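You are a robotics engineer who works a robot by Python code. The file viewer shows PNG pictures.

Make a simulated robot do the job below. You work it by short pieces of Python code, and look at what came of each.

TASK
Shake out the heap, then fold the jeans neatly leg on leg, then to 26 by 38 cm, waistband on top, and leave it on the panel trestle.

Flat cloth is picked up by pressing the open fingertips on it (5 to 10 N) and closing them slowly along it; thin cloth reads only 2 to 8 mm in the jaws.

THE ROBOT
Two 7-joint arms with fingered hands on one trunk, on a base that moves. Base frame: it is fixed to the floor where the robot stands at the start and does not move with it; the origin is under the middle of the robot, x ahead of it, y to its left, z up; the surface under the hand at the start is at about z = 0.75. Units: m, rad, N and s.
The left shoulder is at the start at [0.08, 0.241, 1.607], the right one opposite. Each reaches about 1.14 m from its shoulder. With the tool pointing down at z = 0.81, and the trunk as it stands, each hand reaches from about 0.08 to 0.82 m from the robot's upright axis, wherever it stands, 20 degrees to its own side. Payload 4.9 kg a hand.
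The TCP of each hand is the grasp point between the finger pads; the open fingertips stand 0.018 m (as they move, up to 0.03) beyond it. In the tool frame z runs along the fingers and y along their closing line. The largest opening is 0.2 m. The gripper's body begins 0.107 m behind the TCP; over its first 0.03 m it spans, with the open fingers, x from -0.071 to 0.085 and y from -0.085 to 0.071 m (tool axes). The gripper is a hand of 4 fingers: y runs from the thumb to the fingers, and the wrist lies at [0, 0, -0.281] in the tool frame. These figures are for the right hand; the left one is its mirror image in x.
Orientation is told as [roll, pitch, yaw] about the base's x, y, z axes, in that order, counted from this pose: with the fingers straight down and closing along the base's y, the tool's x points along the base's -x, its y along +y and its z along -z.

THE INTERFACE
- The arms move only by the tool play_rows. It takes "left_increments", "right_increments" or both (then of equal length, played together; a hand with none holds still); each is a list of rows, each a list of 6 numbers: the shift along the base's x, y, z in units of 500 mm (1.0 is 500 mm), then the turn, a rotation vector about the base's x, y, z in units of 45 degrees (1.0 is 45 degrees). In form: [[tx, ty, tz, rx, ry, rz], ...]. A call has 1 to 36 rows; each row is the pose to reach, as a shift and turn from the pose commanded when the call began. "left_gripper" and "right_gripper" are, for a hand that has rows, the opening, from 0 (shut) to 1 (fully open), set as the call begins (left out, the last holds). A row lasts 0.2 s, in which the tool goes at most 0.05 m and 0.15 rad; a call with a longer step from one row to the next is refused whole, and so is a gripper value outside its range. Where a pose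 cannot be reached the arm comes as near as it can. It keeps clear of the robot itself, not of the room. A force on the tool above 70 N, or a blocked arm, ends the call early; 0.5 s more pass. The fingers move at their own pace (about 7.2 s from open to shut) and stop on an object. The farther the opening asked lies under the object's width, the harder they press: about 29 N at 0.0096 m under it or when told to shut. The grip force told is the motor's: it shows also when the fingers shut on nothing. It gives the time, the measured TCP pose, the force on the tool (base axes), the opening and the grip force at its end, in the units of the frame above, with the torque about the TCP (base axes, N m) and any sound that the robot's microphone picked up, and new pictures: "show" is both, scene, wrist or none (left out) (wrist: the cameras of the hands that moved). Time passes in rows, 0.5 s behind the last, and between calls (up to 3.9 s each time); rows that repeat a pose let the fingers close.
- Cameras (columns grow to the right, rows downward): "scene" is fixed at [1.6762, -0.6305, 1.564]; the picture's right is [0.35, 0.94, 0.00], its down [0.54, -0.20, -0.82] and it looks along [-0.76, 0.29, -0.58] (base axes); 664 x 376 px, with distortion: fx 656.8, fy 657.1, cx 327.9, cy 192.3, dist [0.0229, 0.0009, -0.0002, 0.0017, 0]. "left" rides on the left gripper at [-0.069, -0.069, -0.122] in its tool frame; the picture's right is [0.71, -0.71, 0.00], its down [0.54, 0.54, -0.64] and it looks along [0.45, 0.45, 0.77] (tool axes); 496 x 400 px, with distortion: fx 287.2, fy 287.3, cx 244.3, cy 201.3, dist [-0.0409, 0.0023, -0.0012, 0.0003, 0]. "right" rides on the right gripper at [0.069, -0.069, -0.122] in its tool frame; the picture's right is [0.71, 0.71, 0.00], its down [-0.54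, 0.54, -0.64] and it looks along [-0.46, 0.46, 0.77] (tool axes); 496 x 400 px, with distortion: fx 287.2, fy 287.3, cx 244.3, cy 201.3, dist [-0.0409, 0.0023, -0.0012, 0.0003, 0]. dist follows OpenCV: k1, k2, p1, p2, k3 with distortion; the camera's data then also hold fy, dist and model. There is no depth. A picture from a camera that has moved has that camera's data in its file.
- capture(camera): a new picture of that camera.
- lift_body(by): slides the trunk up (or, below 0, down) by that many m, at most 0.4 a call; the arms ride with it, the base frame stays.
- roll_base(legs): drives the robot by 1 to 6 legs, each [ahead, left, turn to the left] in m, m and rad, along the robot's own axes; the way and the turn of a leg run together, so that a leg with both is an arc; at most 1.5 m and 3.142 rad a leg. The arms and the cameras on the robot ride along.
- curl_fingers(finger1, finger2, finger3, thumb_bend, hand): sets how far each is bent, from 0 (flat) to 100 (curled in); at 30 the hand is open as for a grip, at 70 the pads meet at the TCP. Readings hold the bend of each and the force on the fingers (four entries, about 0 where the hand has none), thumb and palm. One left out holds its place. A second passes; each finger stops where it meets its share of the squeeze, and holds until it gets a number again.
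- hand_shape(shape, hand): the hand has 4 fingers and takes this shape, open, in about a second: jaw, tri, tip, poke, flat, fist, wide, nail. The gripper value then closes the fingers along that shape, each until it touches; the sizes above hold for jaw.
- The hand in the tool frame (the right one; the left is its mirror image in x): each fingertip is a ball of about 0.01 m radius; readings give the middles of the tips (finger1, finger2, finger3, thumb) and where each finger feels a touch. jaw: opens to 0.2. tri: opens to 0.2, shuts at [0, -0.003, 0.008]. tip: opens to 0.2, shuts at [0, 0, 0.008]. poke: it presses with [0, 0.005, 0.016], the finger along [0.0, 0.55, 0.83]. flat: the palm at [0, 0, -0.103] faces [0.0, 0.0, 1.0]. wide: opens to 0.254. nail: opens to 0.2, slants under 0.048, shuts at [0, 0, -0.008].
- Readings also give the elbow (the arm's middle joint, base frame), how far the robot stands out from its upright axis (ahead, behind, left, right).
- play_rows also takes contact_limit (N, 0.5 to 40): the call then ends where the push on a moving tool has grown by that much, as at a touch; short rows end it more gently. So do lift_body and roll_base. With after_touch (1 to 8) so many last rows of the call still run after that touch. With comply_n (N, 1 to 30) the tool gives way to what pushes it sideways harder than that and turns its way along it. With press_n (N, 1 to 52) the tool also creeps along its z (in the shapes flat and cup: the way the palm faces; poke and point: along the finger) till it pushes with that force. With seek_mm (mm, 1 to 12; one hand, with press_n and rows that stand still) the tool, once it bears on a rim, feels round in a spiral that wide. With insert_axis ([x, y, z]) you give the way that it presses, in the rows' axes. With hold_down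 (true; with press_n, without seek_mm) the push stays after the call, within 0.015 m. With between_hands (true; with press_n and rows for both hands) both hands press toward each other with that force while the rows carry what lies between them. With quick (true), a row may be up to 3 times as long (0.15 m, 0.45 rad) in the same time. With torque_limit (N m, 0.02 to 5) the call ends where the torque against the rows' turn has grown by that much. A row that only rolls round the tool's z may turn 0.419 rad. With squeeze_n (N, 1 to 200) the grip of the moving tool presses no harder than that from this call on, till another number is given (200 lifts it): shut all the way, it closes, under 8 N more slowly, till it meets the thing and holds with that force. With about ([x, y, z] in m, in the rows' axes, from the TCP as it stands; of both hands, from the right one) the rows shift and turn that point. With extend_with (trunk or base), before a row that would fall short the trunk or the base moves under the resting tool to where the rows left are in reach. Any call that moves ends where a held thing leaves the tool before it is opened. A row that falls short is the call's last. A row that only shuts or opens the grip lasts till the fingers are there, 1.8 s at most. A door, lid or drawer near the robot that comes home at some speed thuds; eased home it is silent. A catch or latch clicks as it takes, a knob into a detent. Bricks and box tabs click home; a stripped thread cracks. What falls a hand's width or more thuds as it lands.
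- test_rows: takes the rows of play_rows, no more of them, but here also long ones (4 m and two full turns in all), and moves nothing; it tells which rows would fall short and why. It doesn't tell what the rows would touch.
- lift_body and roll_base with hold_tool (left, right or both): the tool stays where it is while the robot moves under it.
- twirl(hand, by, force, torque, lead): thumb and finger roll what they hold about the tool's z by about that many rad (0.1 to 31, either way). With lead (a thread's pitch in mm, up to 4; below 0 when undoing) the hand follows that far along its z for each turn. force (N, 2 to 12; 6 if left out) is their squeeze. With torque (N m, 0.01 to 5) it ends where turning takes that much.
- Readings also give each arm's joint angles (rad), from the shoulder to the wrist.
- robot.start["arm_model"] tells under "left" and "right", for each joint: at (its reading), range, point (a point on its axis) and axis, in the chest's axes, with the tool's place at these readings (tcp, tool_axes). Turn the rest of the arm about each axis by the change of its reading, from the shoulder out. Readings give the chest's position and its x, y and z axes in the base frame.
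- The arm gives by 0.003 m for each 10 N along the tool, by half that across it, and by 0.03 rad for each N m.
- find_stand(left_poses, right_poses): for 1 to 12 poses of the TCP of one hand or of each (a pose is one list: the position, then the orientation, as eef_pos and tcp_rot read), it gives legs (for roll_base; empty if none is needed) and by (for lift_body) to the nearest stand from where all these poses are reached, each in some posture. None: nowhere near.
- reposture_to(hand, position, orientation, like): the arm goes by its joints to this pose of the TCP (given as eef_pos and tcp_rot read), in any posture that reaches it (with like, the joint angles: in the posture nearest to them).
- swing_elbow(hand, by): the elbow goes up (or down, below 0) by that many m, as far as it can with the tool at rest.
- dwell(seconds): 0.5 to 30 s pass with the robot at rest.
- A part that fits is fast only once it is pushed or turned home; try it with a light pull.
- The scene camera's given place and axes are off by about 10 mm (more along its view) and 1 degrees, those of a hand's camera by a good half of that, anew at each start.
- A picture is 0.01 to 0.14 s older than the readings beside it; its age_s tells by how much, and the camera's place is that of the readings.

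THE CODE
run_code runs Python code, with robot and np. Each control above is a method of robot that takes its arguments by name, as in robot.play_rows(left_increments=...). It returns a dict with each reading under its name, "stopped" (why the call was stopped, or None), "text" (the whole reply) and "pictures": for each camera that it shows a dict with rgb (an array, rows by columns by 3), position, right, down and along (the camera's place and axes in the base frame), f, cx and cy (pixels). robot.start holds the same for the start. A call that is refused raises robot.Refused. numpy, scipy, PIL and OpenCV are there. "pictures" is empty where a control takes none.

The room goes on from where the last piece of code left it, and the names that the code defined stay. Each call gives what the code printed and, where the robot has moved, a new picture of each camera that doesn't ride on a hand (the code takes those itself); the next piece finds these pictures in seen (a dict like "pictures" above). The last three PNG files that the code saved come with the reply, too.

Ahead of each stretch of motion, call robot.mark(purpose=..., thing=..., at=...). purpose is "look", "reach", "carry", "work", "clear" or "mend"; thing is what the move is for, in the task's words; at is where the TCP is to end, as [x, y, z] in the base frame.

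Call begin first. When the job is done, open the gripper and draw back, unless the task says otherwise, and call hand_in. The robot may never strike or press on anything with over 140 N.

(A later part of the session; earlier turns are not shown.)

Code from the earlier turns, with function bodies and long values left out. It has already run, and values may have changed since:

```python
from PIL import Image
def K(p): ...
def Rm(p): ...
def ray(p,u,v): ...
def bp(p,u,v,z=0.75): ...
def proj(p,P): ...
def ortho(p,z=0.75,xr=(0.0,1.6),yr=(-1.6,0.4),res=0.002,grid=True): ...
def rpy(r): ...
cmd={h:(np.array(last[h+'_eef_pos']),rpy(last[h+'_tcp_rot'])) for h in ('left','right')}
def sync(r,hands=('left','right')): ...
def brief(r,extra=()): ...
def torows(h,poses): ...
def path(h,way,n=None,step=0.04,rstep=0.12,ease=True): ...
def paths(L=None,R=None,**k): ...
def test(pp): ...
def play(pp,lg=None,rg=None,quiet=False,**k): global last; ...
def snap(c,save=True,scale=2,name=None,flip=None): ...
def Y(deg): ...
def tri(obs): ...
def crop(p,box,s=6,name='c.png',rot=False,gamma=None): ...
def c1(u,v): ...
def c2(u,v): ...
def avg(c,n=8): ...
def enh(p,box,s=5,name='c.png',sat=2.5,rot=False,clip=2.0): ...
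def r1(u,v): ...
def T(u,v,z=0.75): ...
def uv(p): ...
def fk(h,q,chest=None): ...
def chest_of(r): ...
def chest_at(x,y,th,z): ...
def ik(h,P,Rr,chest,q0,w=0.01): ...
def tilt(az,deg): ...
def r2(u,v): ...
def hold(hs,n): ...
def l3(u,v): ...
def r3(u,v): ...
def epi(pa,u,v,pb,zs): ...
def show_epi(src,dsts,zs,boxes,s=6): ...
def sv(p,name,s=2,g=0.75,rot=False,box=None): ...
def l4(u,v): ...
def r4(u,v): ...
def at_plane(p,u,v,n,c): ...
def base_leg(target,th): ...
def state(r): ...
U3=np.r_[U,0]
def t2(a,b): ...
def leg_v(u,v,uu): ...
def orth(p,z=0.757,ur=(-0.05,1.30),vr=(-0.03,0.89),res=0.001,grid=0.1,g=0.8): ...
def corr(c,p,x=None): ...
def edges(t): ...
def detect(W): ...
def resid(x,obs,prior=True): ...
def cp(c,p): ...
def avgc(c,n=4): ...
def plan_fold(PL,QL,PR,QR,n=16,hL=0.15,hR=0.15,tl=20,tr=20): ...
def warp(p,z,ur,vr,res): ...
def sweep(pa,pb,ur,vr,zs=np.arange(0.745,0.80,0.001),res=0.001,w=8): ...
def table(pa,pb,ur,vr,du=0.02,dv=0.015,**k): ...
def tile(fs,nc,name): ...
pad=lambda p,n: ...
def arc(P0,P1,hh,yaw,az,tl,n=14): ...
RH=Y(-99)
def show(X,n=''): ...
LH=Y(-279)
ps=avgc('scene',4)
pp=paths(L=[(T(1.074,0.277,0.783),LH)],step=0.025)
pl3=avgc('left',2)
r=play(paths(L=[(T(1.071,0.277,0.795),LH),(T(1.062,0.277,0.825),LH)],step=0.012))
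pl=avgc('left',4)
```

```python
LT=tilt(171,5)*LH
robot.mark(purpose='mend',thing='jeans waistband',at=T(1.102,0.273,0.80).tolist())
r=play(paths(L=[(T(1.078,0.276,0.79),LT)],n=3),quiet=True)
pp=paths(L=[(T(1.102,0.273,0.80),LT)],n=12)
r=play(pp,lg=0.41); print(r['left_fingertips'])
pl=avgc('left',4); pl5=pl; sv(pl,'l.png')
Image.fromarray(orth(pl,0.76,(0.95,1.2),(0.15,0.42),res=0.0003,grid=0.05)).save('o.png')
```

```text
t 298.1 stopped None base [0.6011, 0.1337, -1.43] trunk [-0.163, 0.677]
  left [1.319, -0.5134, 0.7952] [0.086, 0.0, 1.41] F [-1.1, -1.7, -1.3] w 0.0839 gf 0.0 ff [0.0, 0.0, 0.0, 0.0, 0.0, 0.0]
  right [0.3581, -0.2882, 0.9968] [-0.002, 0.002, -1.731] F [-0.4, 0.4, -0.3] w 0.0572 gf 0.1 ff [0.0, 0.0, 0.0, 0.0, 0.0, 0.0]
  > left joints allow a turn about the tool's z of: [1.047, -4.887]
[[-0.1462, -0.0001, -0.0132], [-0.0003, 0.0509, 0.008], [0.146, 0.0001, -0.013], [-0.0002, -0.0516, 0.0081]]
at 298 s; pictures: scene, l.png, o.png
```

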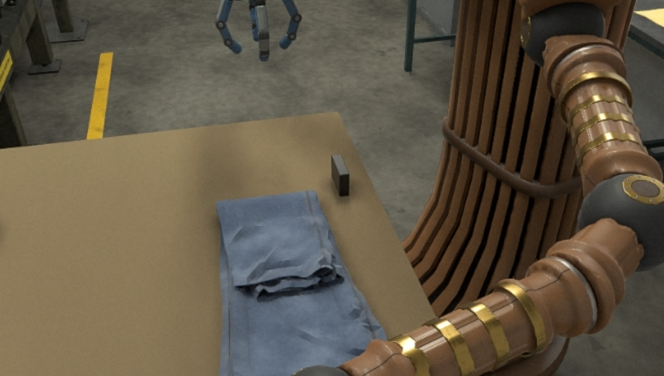

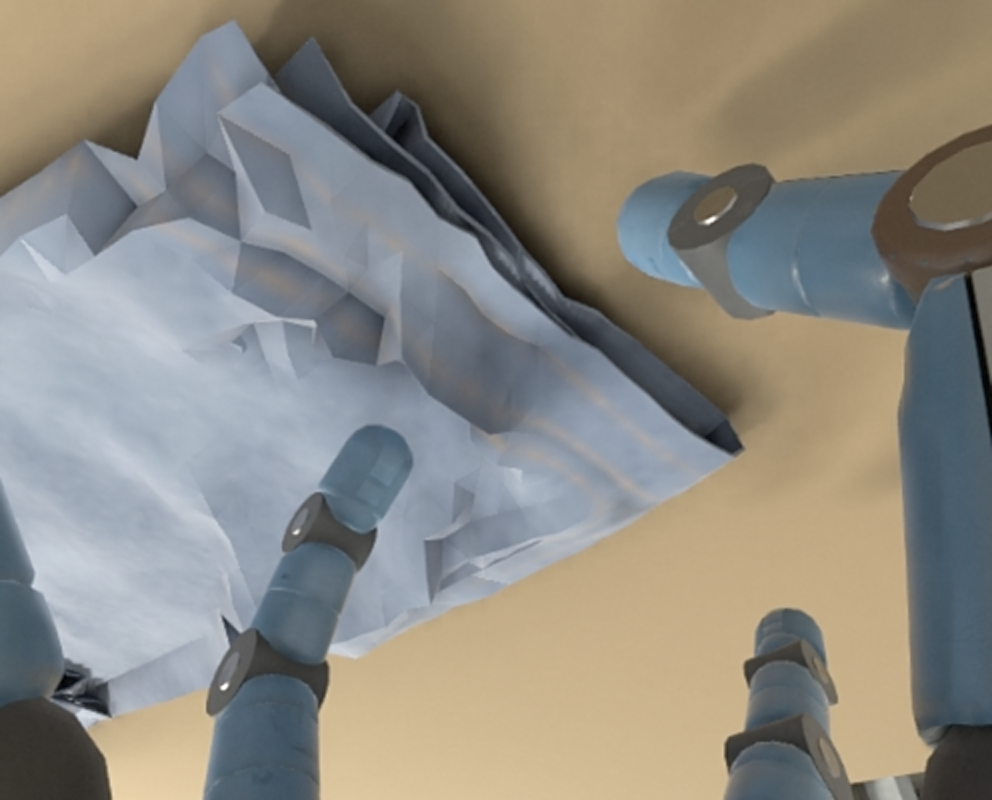

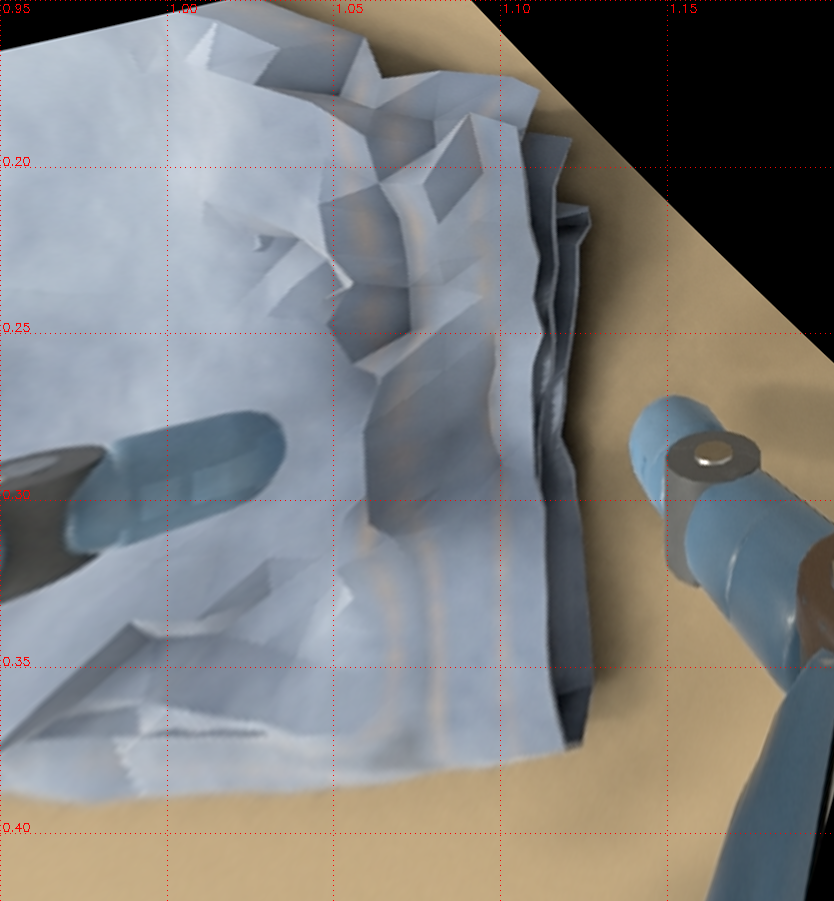

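```python
robot.mark(purpose='reach',thing='jeans waistband',at=T(1.07,0.268,0.772).tolist())
r=play(paths(L=[(T(1.099,0.268,0.781),LT)],n=2),quiet=True)
r=play(hold(['left'],6),press_n=8); print(r['left_fingertips'])
pl6=avgc('left',2); sv(pl6,'l0.png')
P0=cmd['left'][0].copy(); R0=cmd['left'][1]
rows=[(P0-U3*min(0.0024*(i+1),0.026),R0) for i in range(16)]
r=play({'left':rows},lg=0.0,press_n=8); print(r['left_fingertips']); state(r)
pl=avgc('left',4); sv(pl,'l.png'); enh(pl,(150,40,420,280),s=4,name='c.png',sat=2)
```

```text
t 300.7 stopped None base [0.6011, 0.1337, -1.43] trunk [-0.163, 0.677]
  left [1.3159, -0.5083, 0.7738] [0.075, -0.002, 1.414] F [-1.6, -0.6, 9.5] w 0.0814 gf 0.0 ff [0.0, 0.0, 0.0, 0.0, 8.3, 0.1]
  right [0.3575, -0.288, 0.9966] [-0.002, 0.002, -1.731] F [-0.4, 0.2, -0.2] w 0.0572 gf 0.0 ff [0.1, 0.0, 0.0, 0.0, 0.0, 0.0]
  > left joints allow a turn about the tool's z of: [1.047, -4.887]
[[-0.1462, -0.0001, -0.0132], [-0.0003, 0.0509, 0.008], [0.146, 0.0001, -0.013], [-0.0007, -0.0492, 0.0082]]
t 304.4 stopped None base [0.601, 0.1337, -1.43] trunk [-0.163, 0.677]
  left [1.2883, -0.5044, 0.7703] [0.094, -0.004, 1.41] F [-3.2, 1.8, 4.3] w 0.0133 gf 29.1 ff [0.0, 0.0, 0.1, 0.1, 0.0, 0.1]
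  right [0.3575, -0.288, 0.9968] [-0.002, 0.002, -1.731] F [-0.4, 0.1, -0.3] w 0.0572 gf 0.1 ff [0.1, 0.0, 0.0, 0.0, 0.0, 0.0]
  > left joints allow a turn about the tool's z of: [1.222, -4.712]
[[-0.1322, 0.0001, -0.0015], [0.001, 0.0149, 0.0064], [0.1305, -0.001, -0.0011], [-0.0002, -0.007, 0.0045]]
axis uv [ 0.293 -0.255] heading -81.9 L [1.071 0.268] 0.7703 R [0.118 0.2  ] 0.9968 chest z 1.1452
at 304 s; pictures: scene, l0.png, l.png, c.png
```

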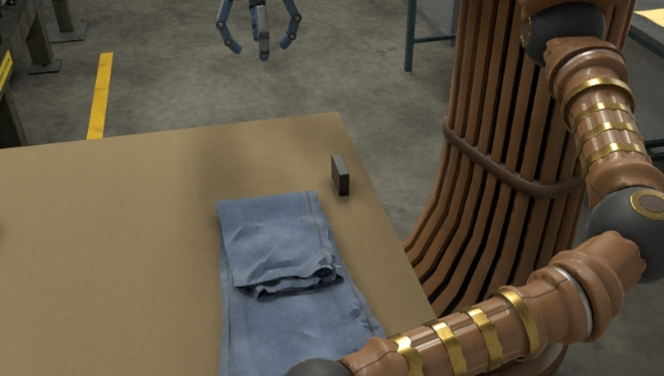

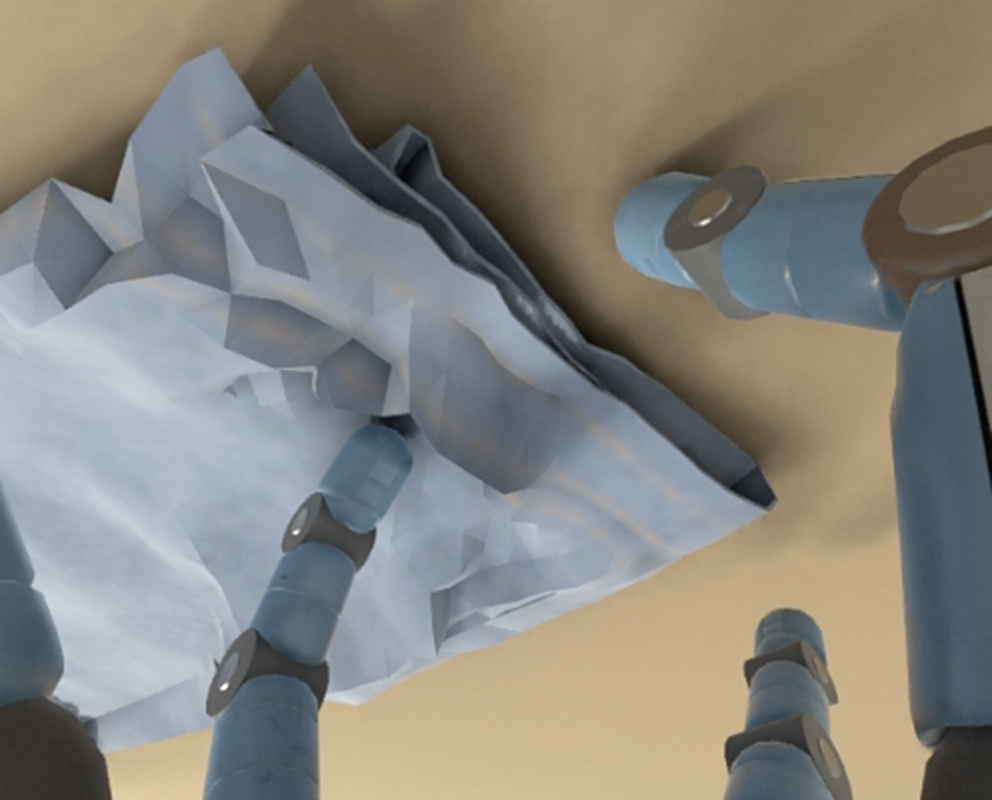

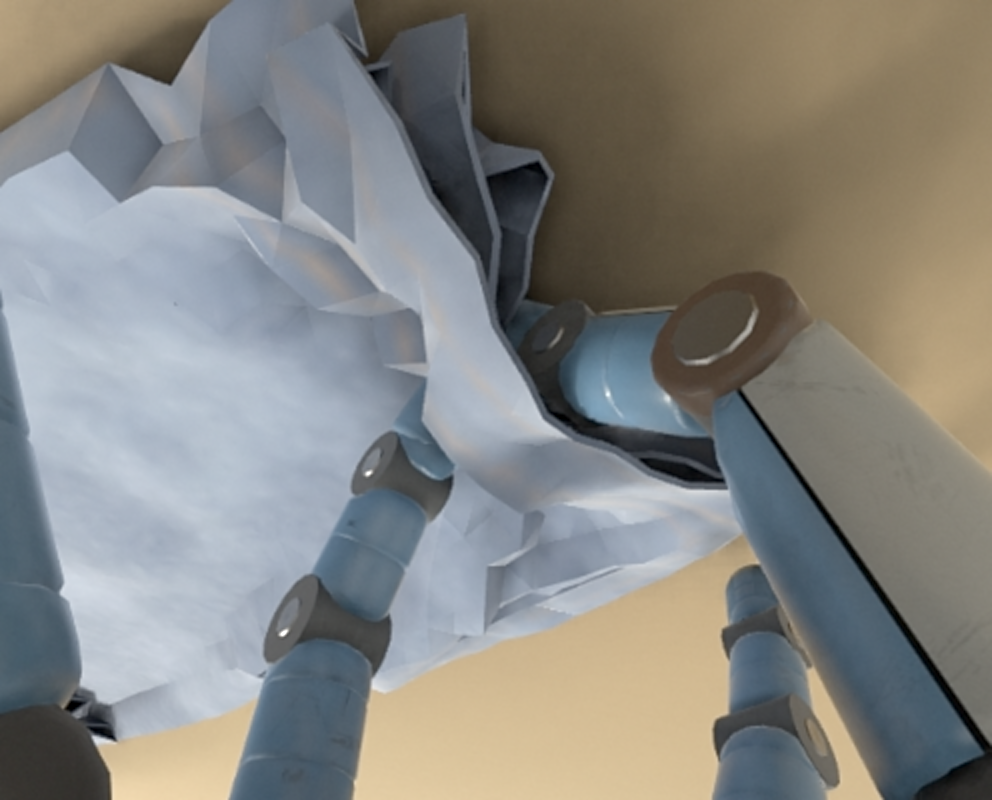

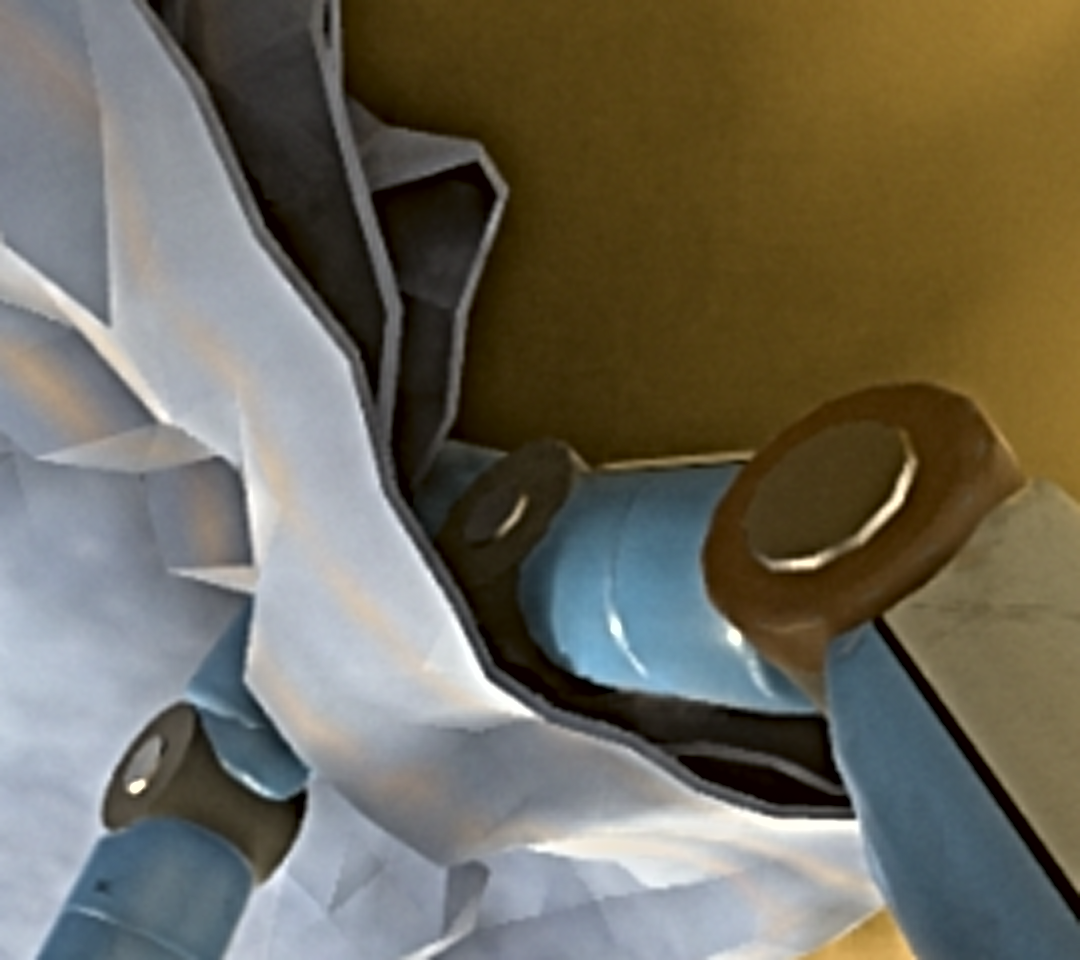

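```python
pl7=pl
robot.mark(purpose='work',thing='jeans waistband',at=T(1.04,0.267,0.86).tolist())
r=play(paths(L=[(T(1.066,0.268,0.80),LT),(T(1.04,0.267,0.86),LH)],step=0.018)); print(r['left_fingertips'])
pl=avgc('left',4); sv(pl,'l.png'); enh(pl,(150,40,420,280),s=4,name='c.png',sat=2)
```

```text
t 306.3 stopped None base [0.6011, 0.1337, -1.43] trunk [-0.163, 0.677]
  left [1.2586, -0.4981, 0.8565] [-0.003, 0.0, 1.419] F [-1.2, 1.1, -3.0] w 0.013 gf 29.3 ff [0.0, 0.0, 0.1, 0.1, 0.1, 0.0]
  right [0.3581, -0.2884, 0.9968] [-0.002, 0.002, -1.731] F [-0.9, -0.6, 0.8] w 0.0572 gf 0.1 ff [0.0, 0.1, 0.1, 0.1, 0.0, 0.0]
  > left joints allow a turn about the tool's z of: [1.396, -4.538]
[[-0.1147, -0.0004, 0.0063], [0.0008, 0.014, 0.006], [0.1164, 0.0007, 0.0058], [0.0003, -0.0075, 0.0041]]
at 306 s; pictures: scene, l.png, c.png
```

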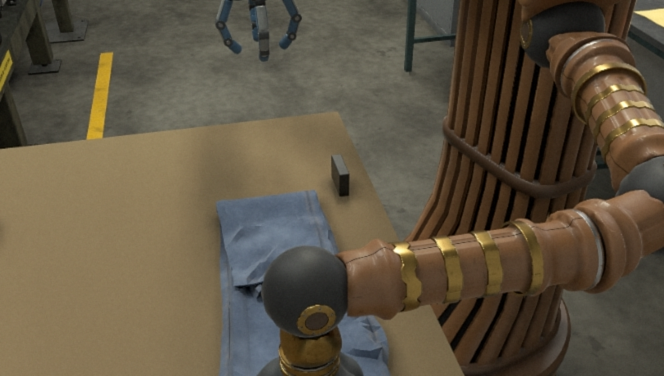

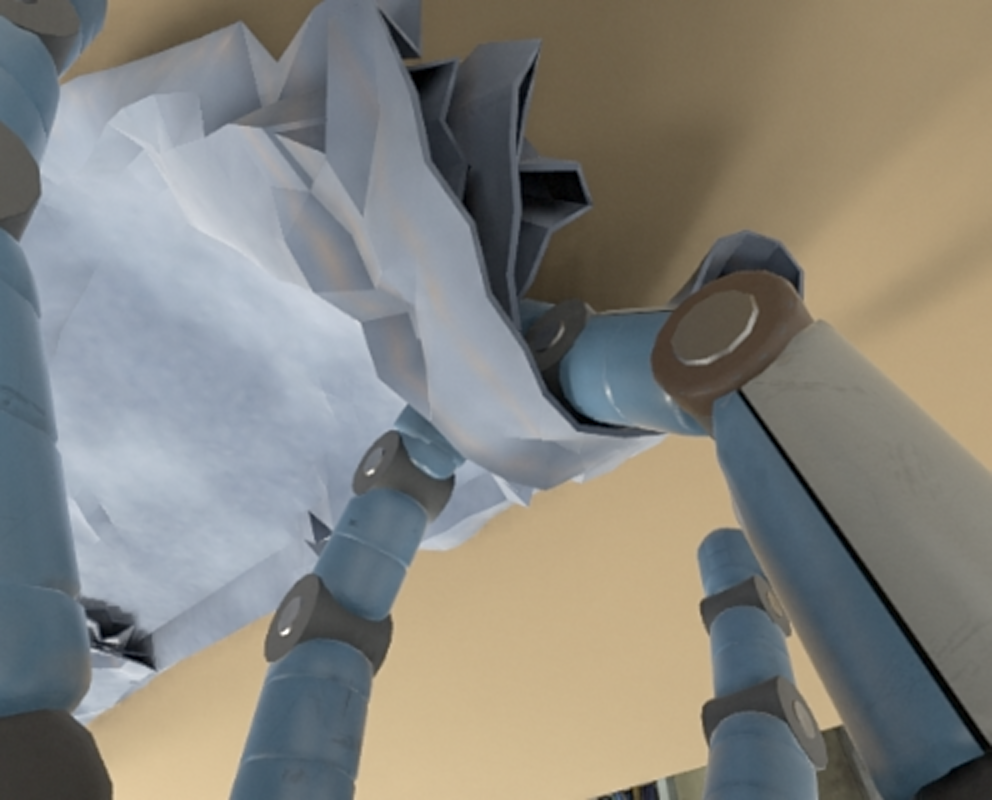

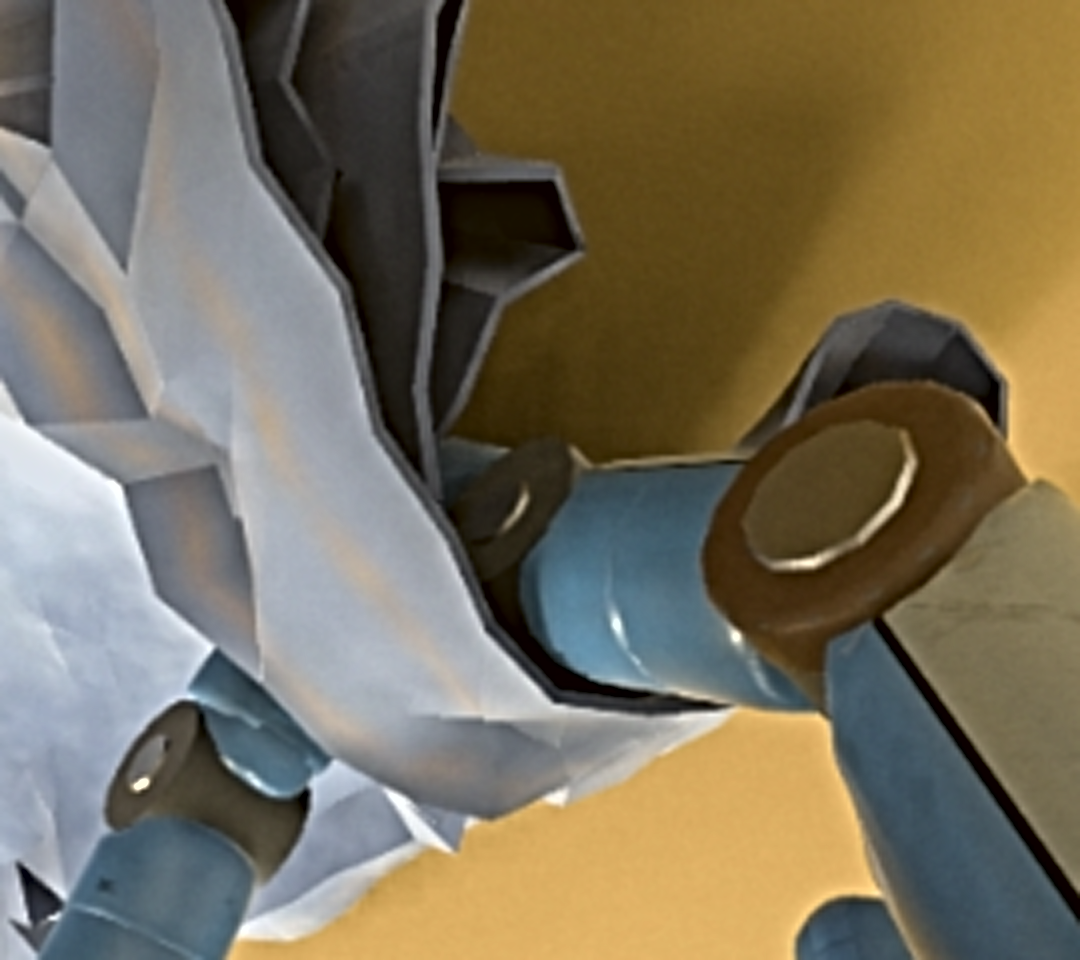

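```python
robot.mark(purpose='work',thing='jeans waistband',at=T(0.60,0.243,0.99).tolist())
way=[(T(0.95,0.263,0.965),tilt(-9,8)*LH),(T(0.78,0.254,1.04),tilt(-9,22)*LH),(T(0.60,0.243,0.99),tilt(-9,34)*LH)]
pp=paths(L=way,R=[(T(0.02,0.19,1.02),RH)],step=0.028)
test(pp)
r=play(pp); print(r['left_fingertips'],r['left_joint angles'])
pl=avgc('left',4); sv(pl,'l.png'); ps=avgc('scene',4); sv(ps,'s.png',s=4,box=(170,90,430,376)); pr=avgc('right',4); sv(pr,'r.png')
```

```text
every row is in reach
left fingertips at the last pose, as now bent (base frame): [[0.849, -0.292, 0.981], [0.82, -0.405, 0.974], [0.813, -0.521, 0.983], [0.837, -0.407, 0.987]]
right fingertips at the last pose, as now bent (base frame): [[0.27, -0.214, 1.009], [0.313, -0.271, 1.009], [0.254, -0.312, 1.009], [0.21, -0.255, 1.009]]
t 311.5 stopped None base [0.6011, 0.1337, -1.43] trunk [-0.163, 0.677]
  left [0.8278, -0.4056, 0.9873] [-0.597, 0.003, 1.416] F [-0.1, -2.0, -3.0] w 0.0122 gf 29.2 ff [0.0, 0.0, 0.0, 0.0, 0.1, 0.1]
  right [0.2613, -0.2631, 1.0167] [-0.002, 0.004, -1.731] F [-0.9, -1.0, 0.2] w 0.0572 gf 0.0 ff [0.0, 0.0, 0.1, 0.0, 0.1, 0.0]
  > left joints allow a turn about the tool's z of: [2.618, -3.316]
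  > right joints allow a turn about the tool's z of: [3.491, -2.618]
[[-0.1147, -0.0004, 0.0063], [0.0002, 0.0124, 0.0053], [0.1164, 0.0007, 0.0058], [0.0001, -0.009, 0.0065]] [0.499, 1.95, -1.639, 2.089, 1.679, -1.894, -0.332]
at 312 s; pictures: scene, l.png, s.png, r.png
```

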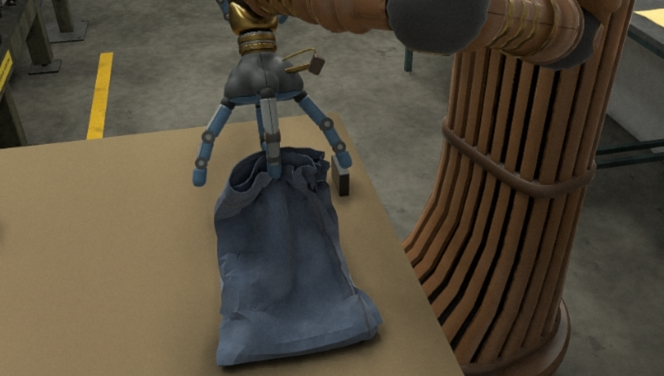

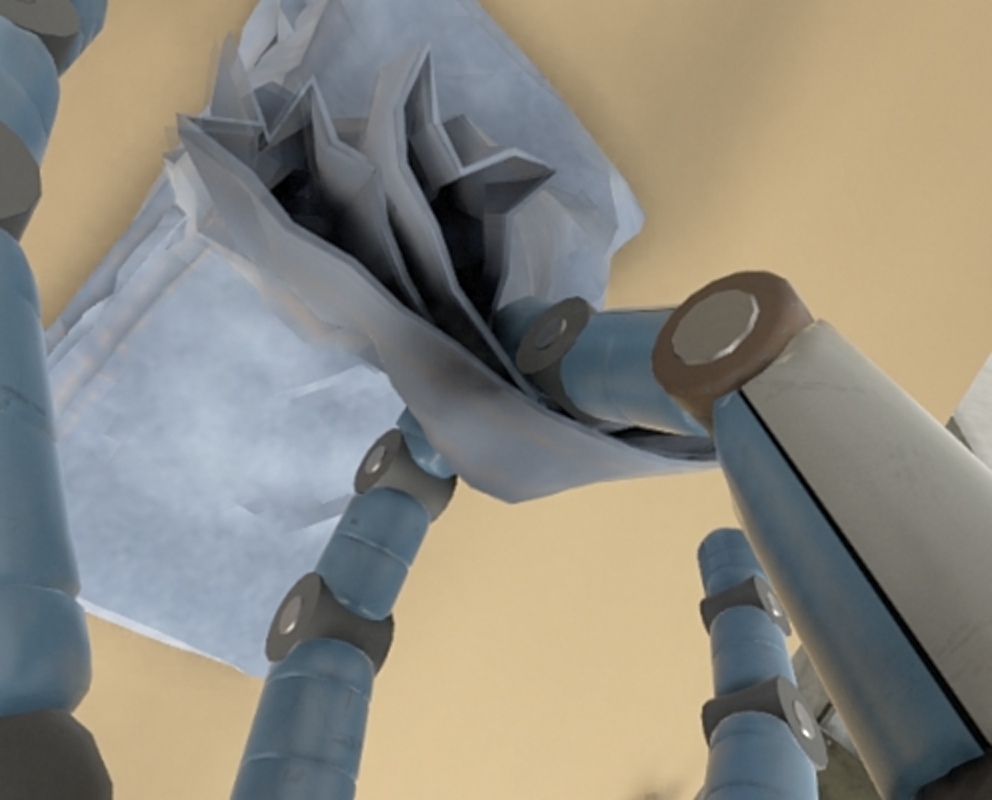

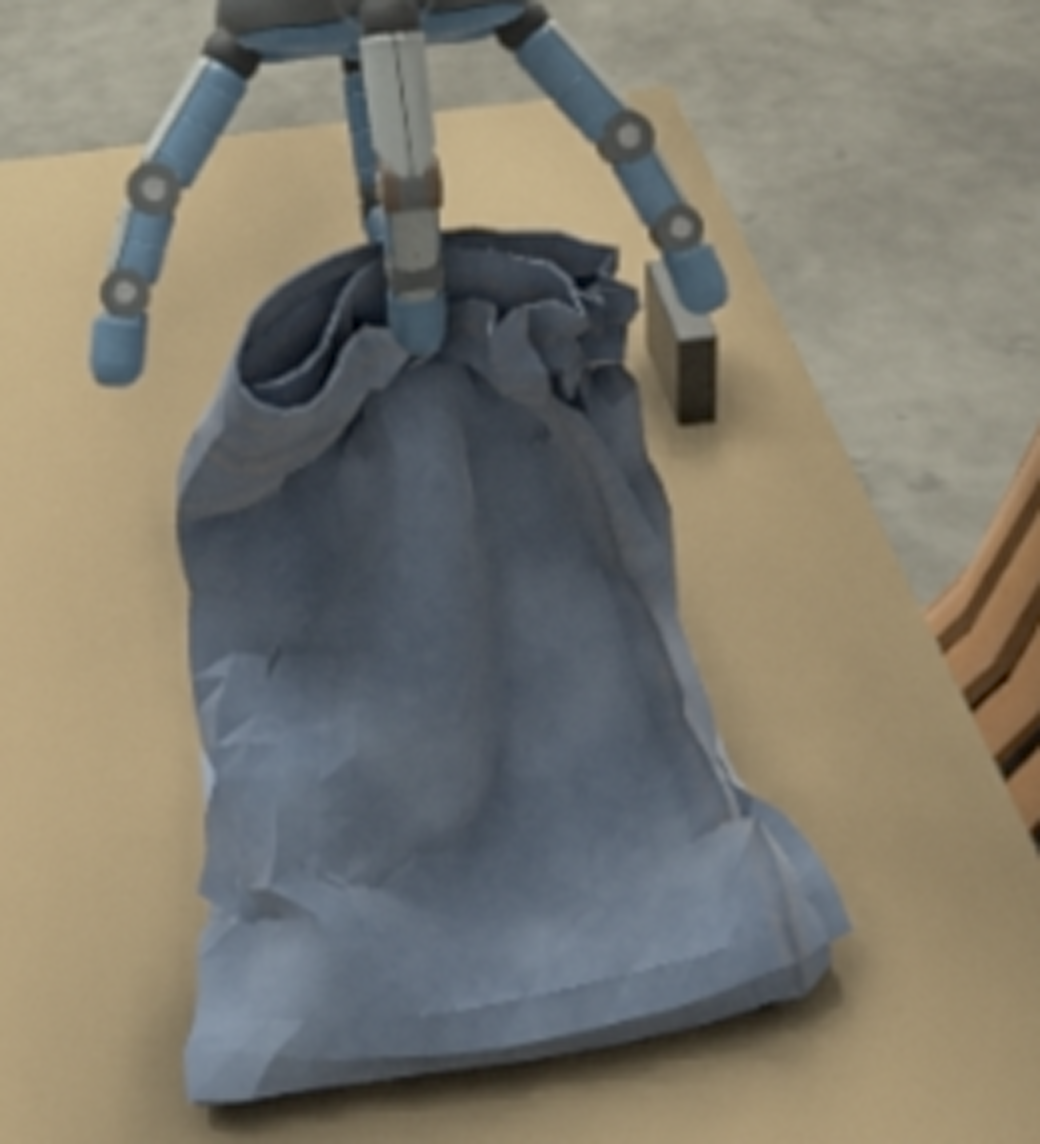

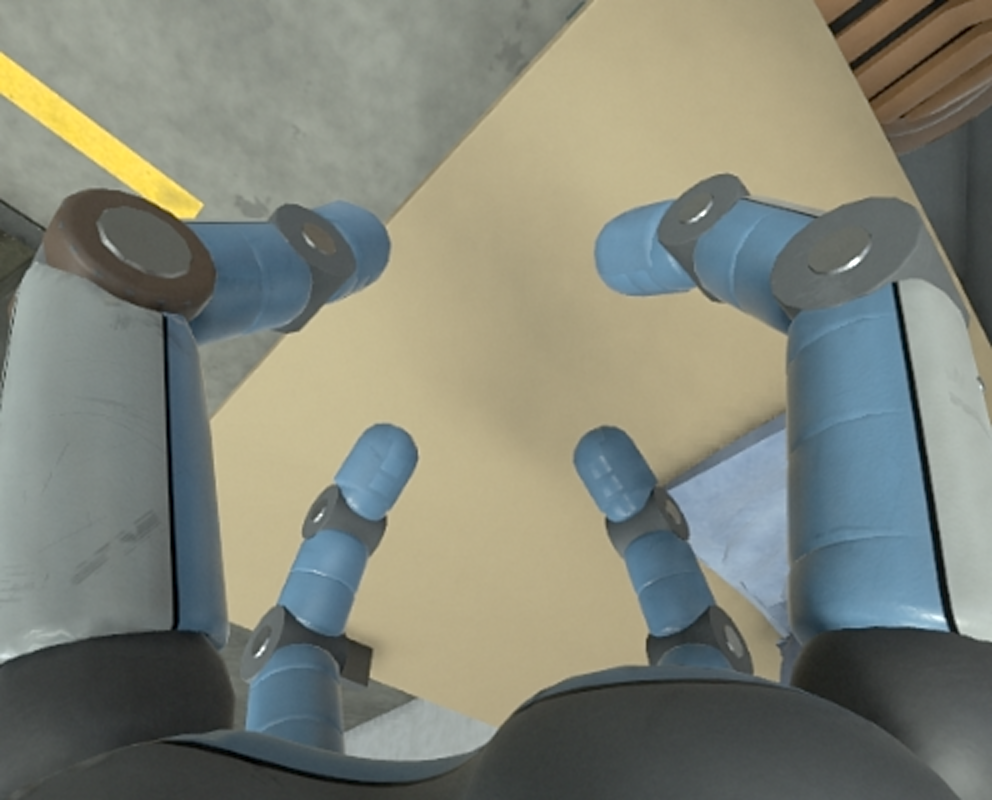

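```python
for nm,(x,y) in dict(inner=(200,1100),mid=(520,1062),outer=(800,1000),o2=(850,930),innerside=(187,1050)).items():
    print(nm,[(z,uv(bp(ps,170+x/4-.4,90+y/4-.4,z)).round(3).tolist()) for z in (0.755,0.765,0.775)])
for nm,(x,y) in dict(a_inner=(265,672),a_mid=(90,600),fold_in=(643,220),fold_mid=(490,15)).items():
    print(nm,[(z,uv(bp(pl,x/2-.25,y/2-.25,z)).round(3).tolist()) for z in (0.755,0.765,0.775)])
print(uv(np.array(pl['position'])),pl['position'][2])
```

```text
inner [(0.755, [0.778, 0.367]), (0.765, [0.787, 0.367]), (0.775, [0.795, 0.366])]
mid [(0.755, [0.787, 0.243]), (0.765, [0.796, 0.244]), (0.775, [0.804, 0.245])]
outer [(0.755, [0.781, 0.127]), (0.765, [0.79, 0.13]), (0.775, [0.798, 0.133])]
o2 [(0.755, [0.749, 0.097]), (0.765, [0.758, 0.1]), (0.775, [0.767, 0.103])]
innerside [(0.755, [0.752, 0.37]), (0.765, [0.761, 0.37]), (0.775, [0.77, 0.369])]
a_inner [(0.755, [0.371, 0.345]), (0.765, [0.377, 0.34]), (0.775, [0.383, 0.336])]
a_mid [(0.755, [0.372, 0.225]), (0.765, [0.378, 0.224]), (0.775, [0.384, 0.222])]
fold_in [(0.755, [0.787, 0.375]), (0.765, [0.781, 0.369]), (0.775, [0.776, 0.364])]
fold_mid [(0.755, [0.798, 0.205]), (0.765, [0.792, 0.204]), (0.775, [0.786, 0.203])]
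[0.58835858 0.17750041] 1.1162616305503292
at 312 s; pictures: none, as the robot has not moved
```

```python
robot.mark(purpose='work',thing='jeans waistband',at=T(0.452,0.234,0.83).tolist())
way=[(T(0.535,0.24,0.975),tilt(-9,37)*LH),(T(0.475,0.236,0.905),tilt(-9,40)*LH),(T(0.452,0.234,0.83),tilt(-9,40)*LH)]
pp=paths(L=way,step=0.02)
test(pp)
r=play(pp); print(r['left_fingertips'],r['left_joint angles'])
pl=avgc('left',4); sv(pl,'l.png'); ps=avgc('scene',4); sv(ps,'s.png',s=4,box=(170,130,430,376))
Image.fromarray(orth(ps,0.765,(0.3,0.85),(0.03,0.45),res=0.0006,grid=0.05)).save('o2.png')
```

```text
every row is in reach
left fingertips at the last pose, as now bent (base frame): [[0.705, -0.261, 0.821], [0.676, -0.372, 0.815], [0.669, -0.489, 0.823], [0.694, -0.375, 0.828]]
t 315.0 stopped None base [0.6011, 0.1337, -1.43] trunk [-0.163, 0.677]
  left [0.6829, -0.3737, 0.8271] [-0.705, 0.009, 1.417] F [-2.2, -1.1, -1.6] w 0.0122 gf 29.5 ff [0.0, 0.0, 0.1, 0.0, 0.0, 0.0]
  right [0.261, -0.2632, 1.0166] [-0.002, 0.004, -1.731] F [-0.9, -0.2, -0.2] w 0.0572 gf 0.1 ff [0.1, 0.1, 0.0, 0.1, 0.0, 0.0]
  > left joints allow a turn about the tool's z of: [2.967, -3.142]
[[-0.1147, -0.0004, 0.0063], [0.0002, 0.0124, 0.0053], [0.1164, 0.0007, 0.0058], [0.0001, -0.009, 0.0065]] [-0.003, 1.82, -2.021, 1.923, 1.648, -1.773, -0.01]
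at 316 s; pictures: scene, l.png, s.png, o2.png
```

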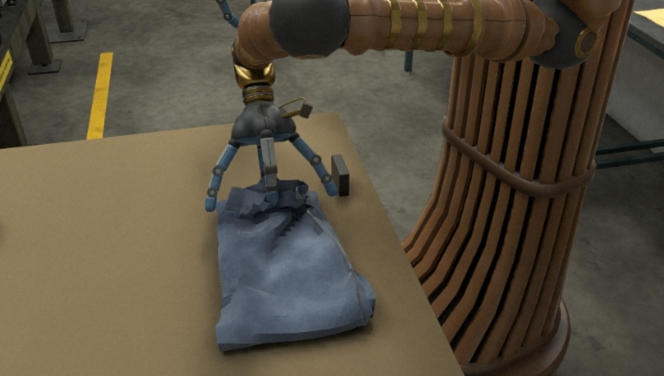

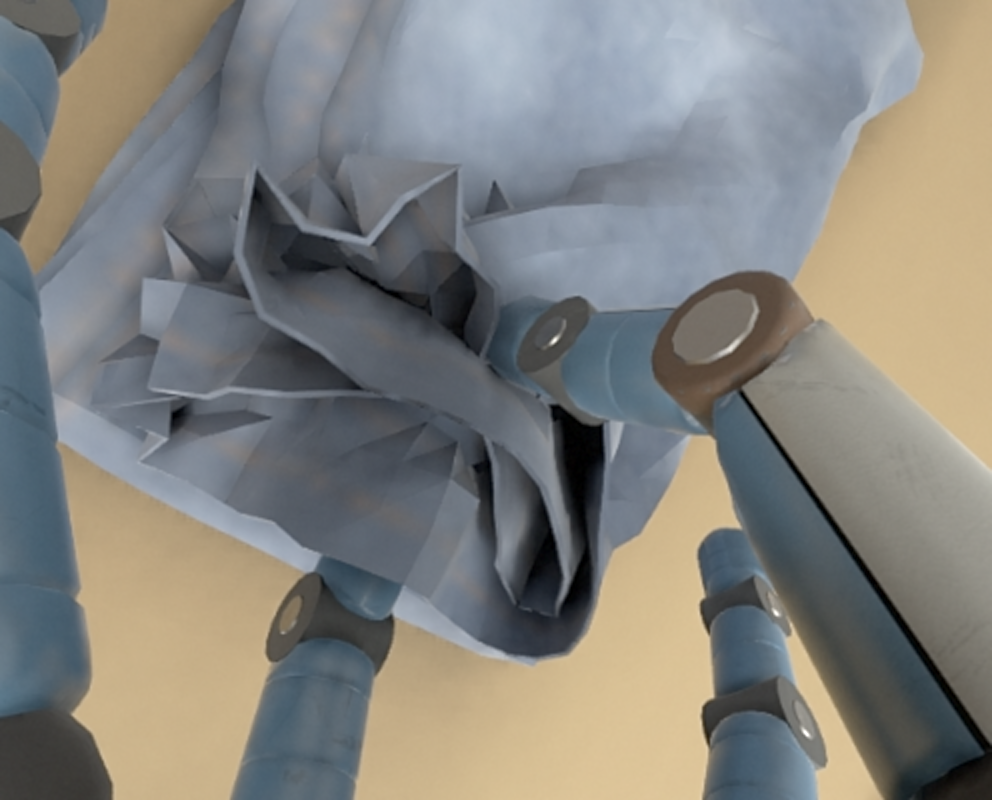

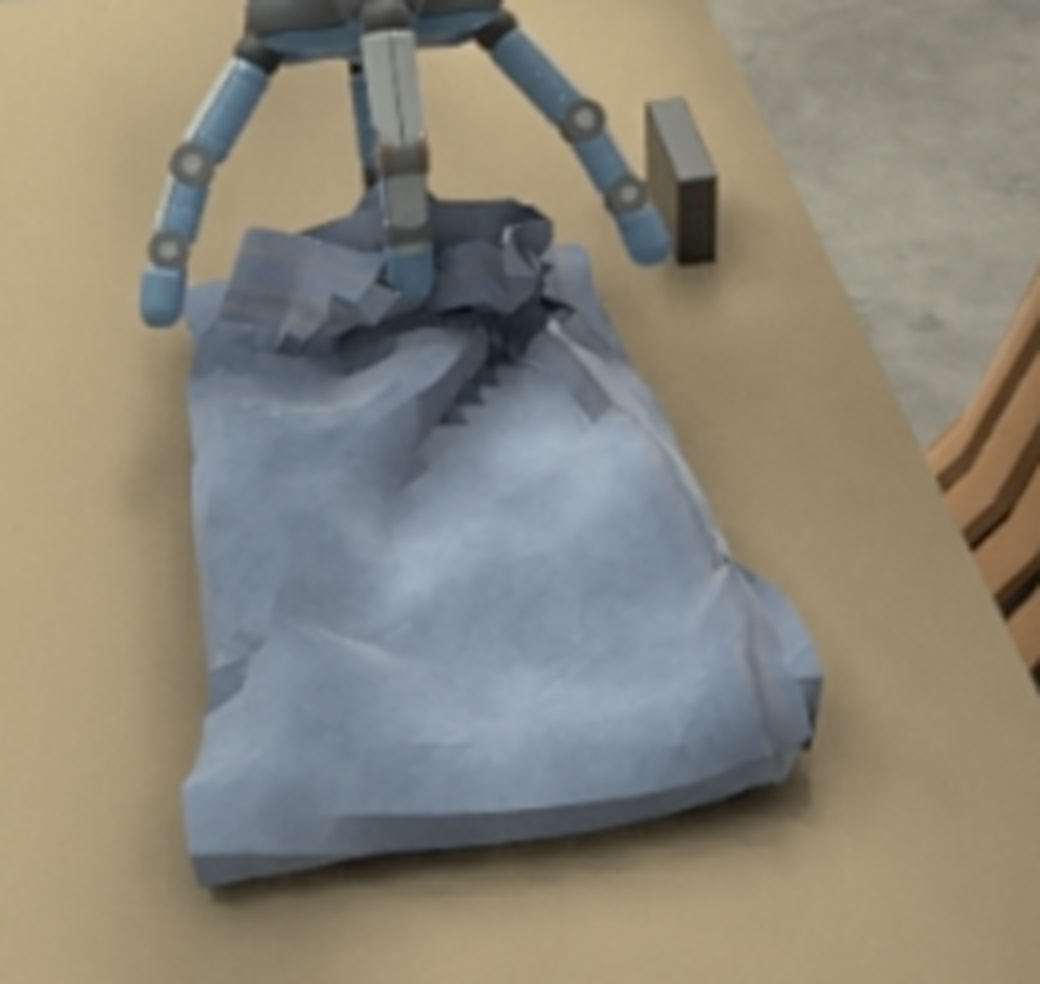

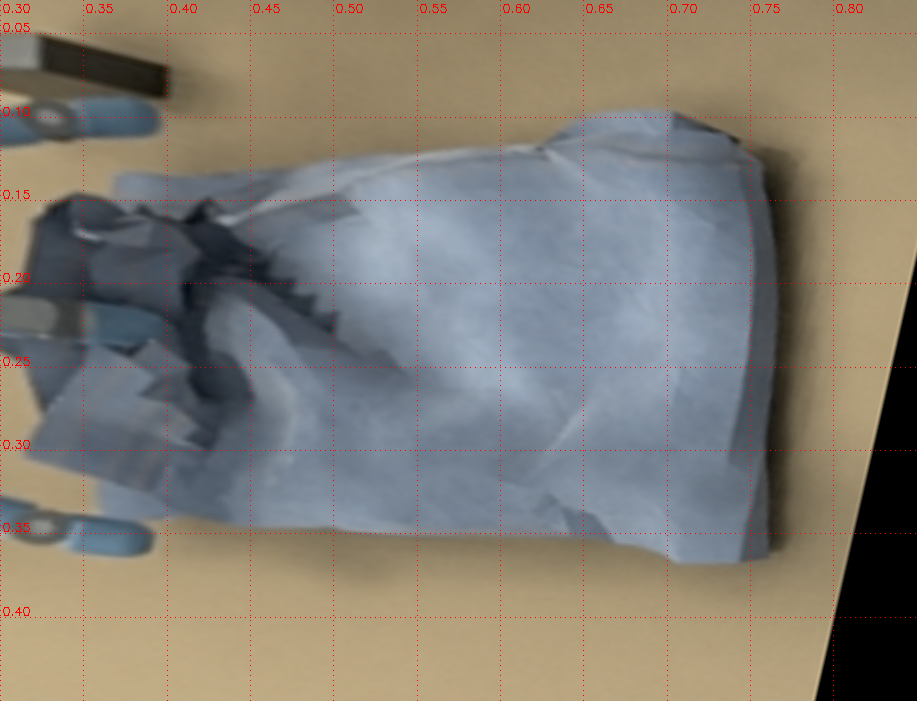

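```python
for nm,(x,y) in dict(a_inner=(530,664),a_mid=(200,517),a_out=(62,443),fold_in=(922,70),fold_in2=(908,10)).items():
    print(nm,[(z,uv(bp(pl,x/2-.25,y/2-.25,z)).round(3).tolist()) for z in (0.755,0.765,0.775,0.785)])
print(uv(np.array(pl['position'])),pl['position'][2])
robot.mark(purpose='work',thing='jeans waistband',at=T(0.43,0.234,0.813).tolist())
r=play(paths(L=[(T(0.43,0.234,0.815),tilt(-9,40)*LH)],n=3)); print(r['left_fingertips'],r['left_bend'])
pl=avgc('left',4); sv(pl,'l.png'); ps=avgc('scene',4)
Image.fromarray(orth(ps,0.765,(0.3,0.85),(0.03,0.45),res=0.0006,grid=0.05)).save('o2.png')
Image.fromarray(orth(pl,0.765,(0.3,0.85),(0.03,0.45),res=0.0006,grid=0.05)).save('o.png')
```

```text
a_inner [(0.755, [0.378, 0.362]), (0.765, [0.38, 0.352]), (0.775, [0.383, 0.343]), (0.785, [0.385, 0.333])]
a_mid [(0.755, [0.372, 0.206]), (0.765, [0.375, 0.204]), (0.775, [0.378, 0.203]), (0.785, [0.381, 0.201])]
a_out [(0.755, [0.373, 0.162]), (0.765, [0.376, 0.162]), (0.775, [0.379, 0.162]), (0.785, [0.381, 0.163])]
fold_in [(0.755, [0.778, 0.39]), (0.765, [0.76, 0.379]), (0.775, [0.743, 0.368]), (0.785, [0.725, 0.357])]
fold_in2 [(0.755, [0.788, 0.357]), (0.765, [0.77, 0.347]), (0.775, [0.752, 0.338]), (0.785, [0.734, 0.328])]
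[0.42688297 0.16768612] 0.9539190598275772
t 316.6 stopped None base [0.6011, 0.1337, -1.43] trunk [-0.163, 0.677]
  left [0.6616, -0.37, 0.8118] [-0.705, 0.009, 1.417] F [2.2, -2.9, -1.2] w 0.0122 gf 28.8 ff [0.0, 0.1, 0.0, 0.0, 0.0, 0.0]
  right [0.2611, -0.2632, 1.0166] [-0.002, 0.004, -1.731] F [-0.9, -0.3, -0.2] w 0.0572 gf 0.1 ff [0.0, 0.0, 0.0, 0.0, 0.0, 0.1]
  > left joints allow a turn about the tool's z of: [2.967, -2.967]
[[-0.1147, -0.0004, 0.0063], [0.0002, 0.0124, 0.0053], [0.1164, 0.0007, 0.0058], [0.0001, -0.009, 0.0065]] [26.0, 70.0, 26.0, 69.0]
at 317 s; pictures: scene, l.png, o2.png, o.png
```

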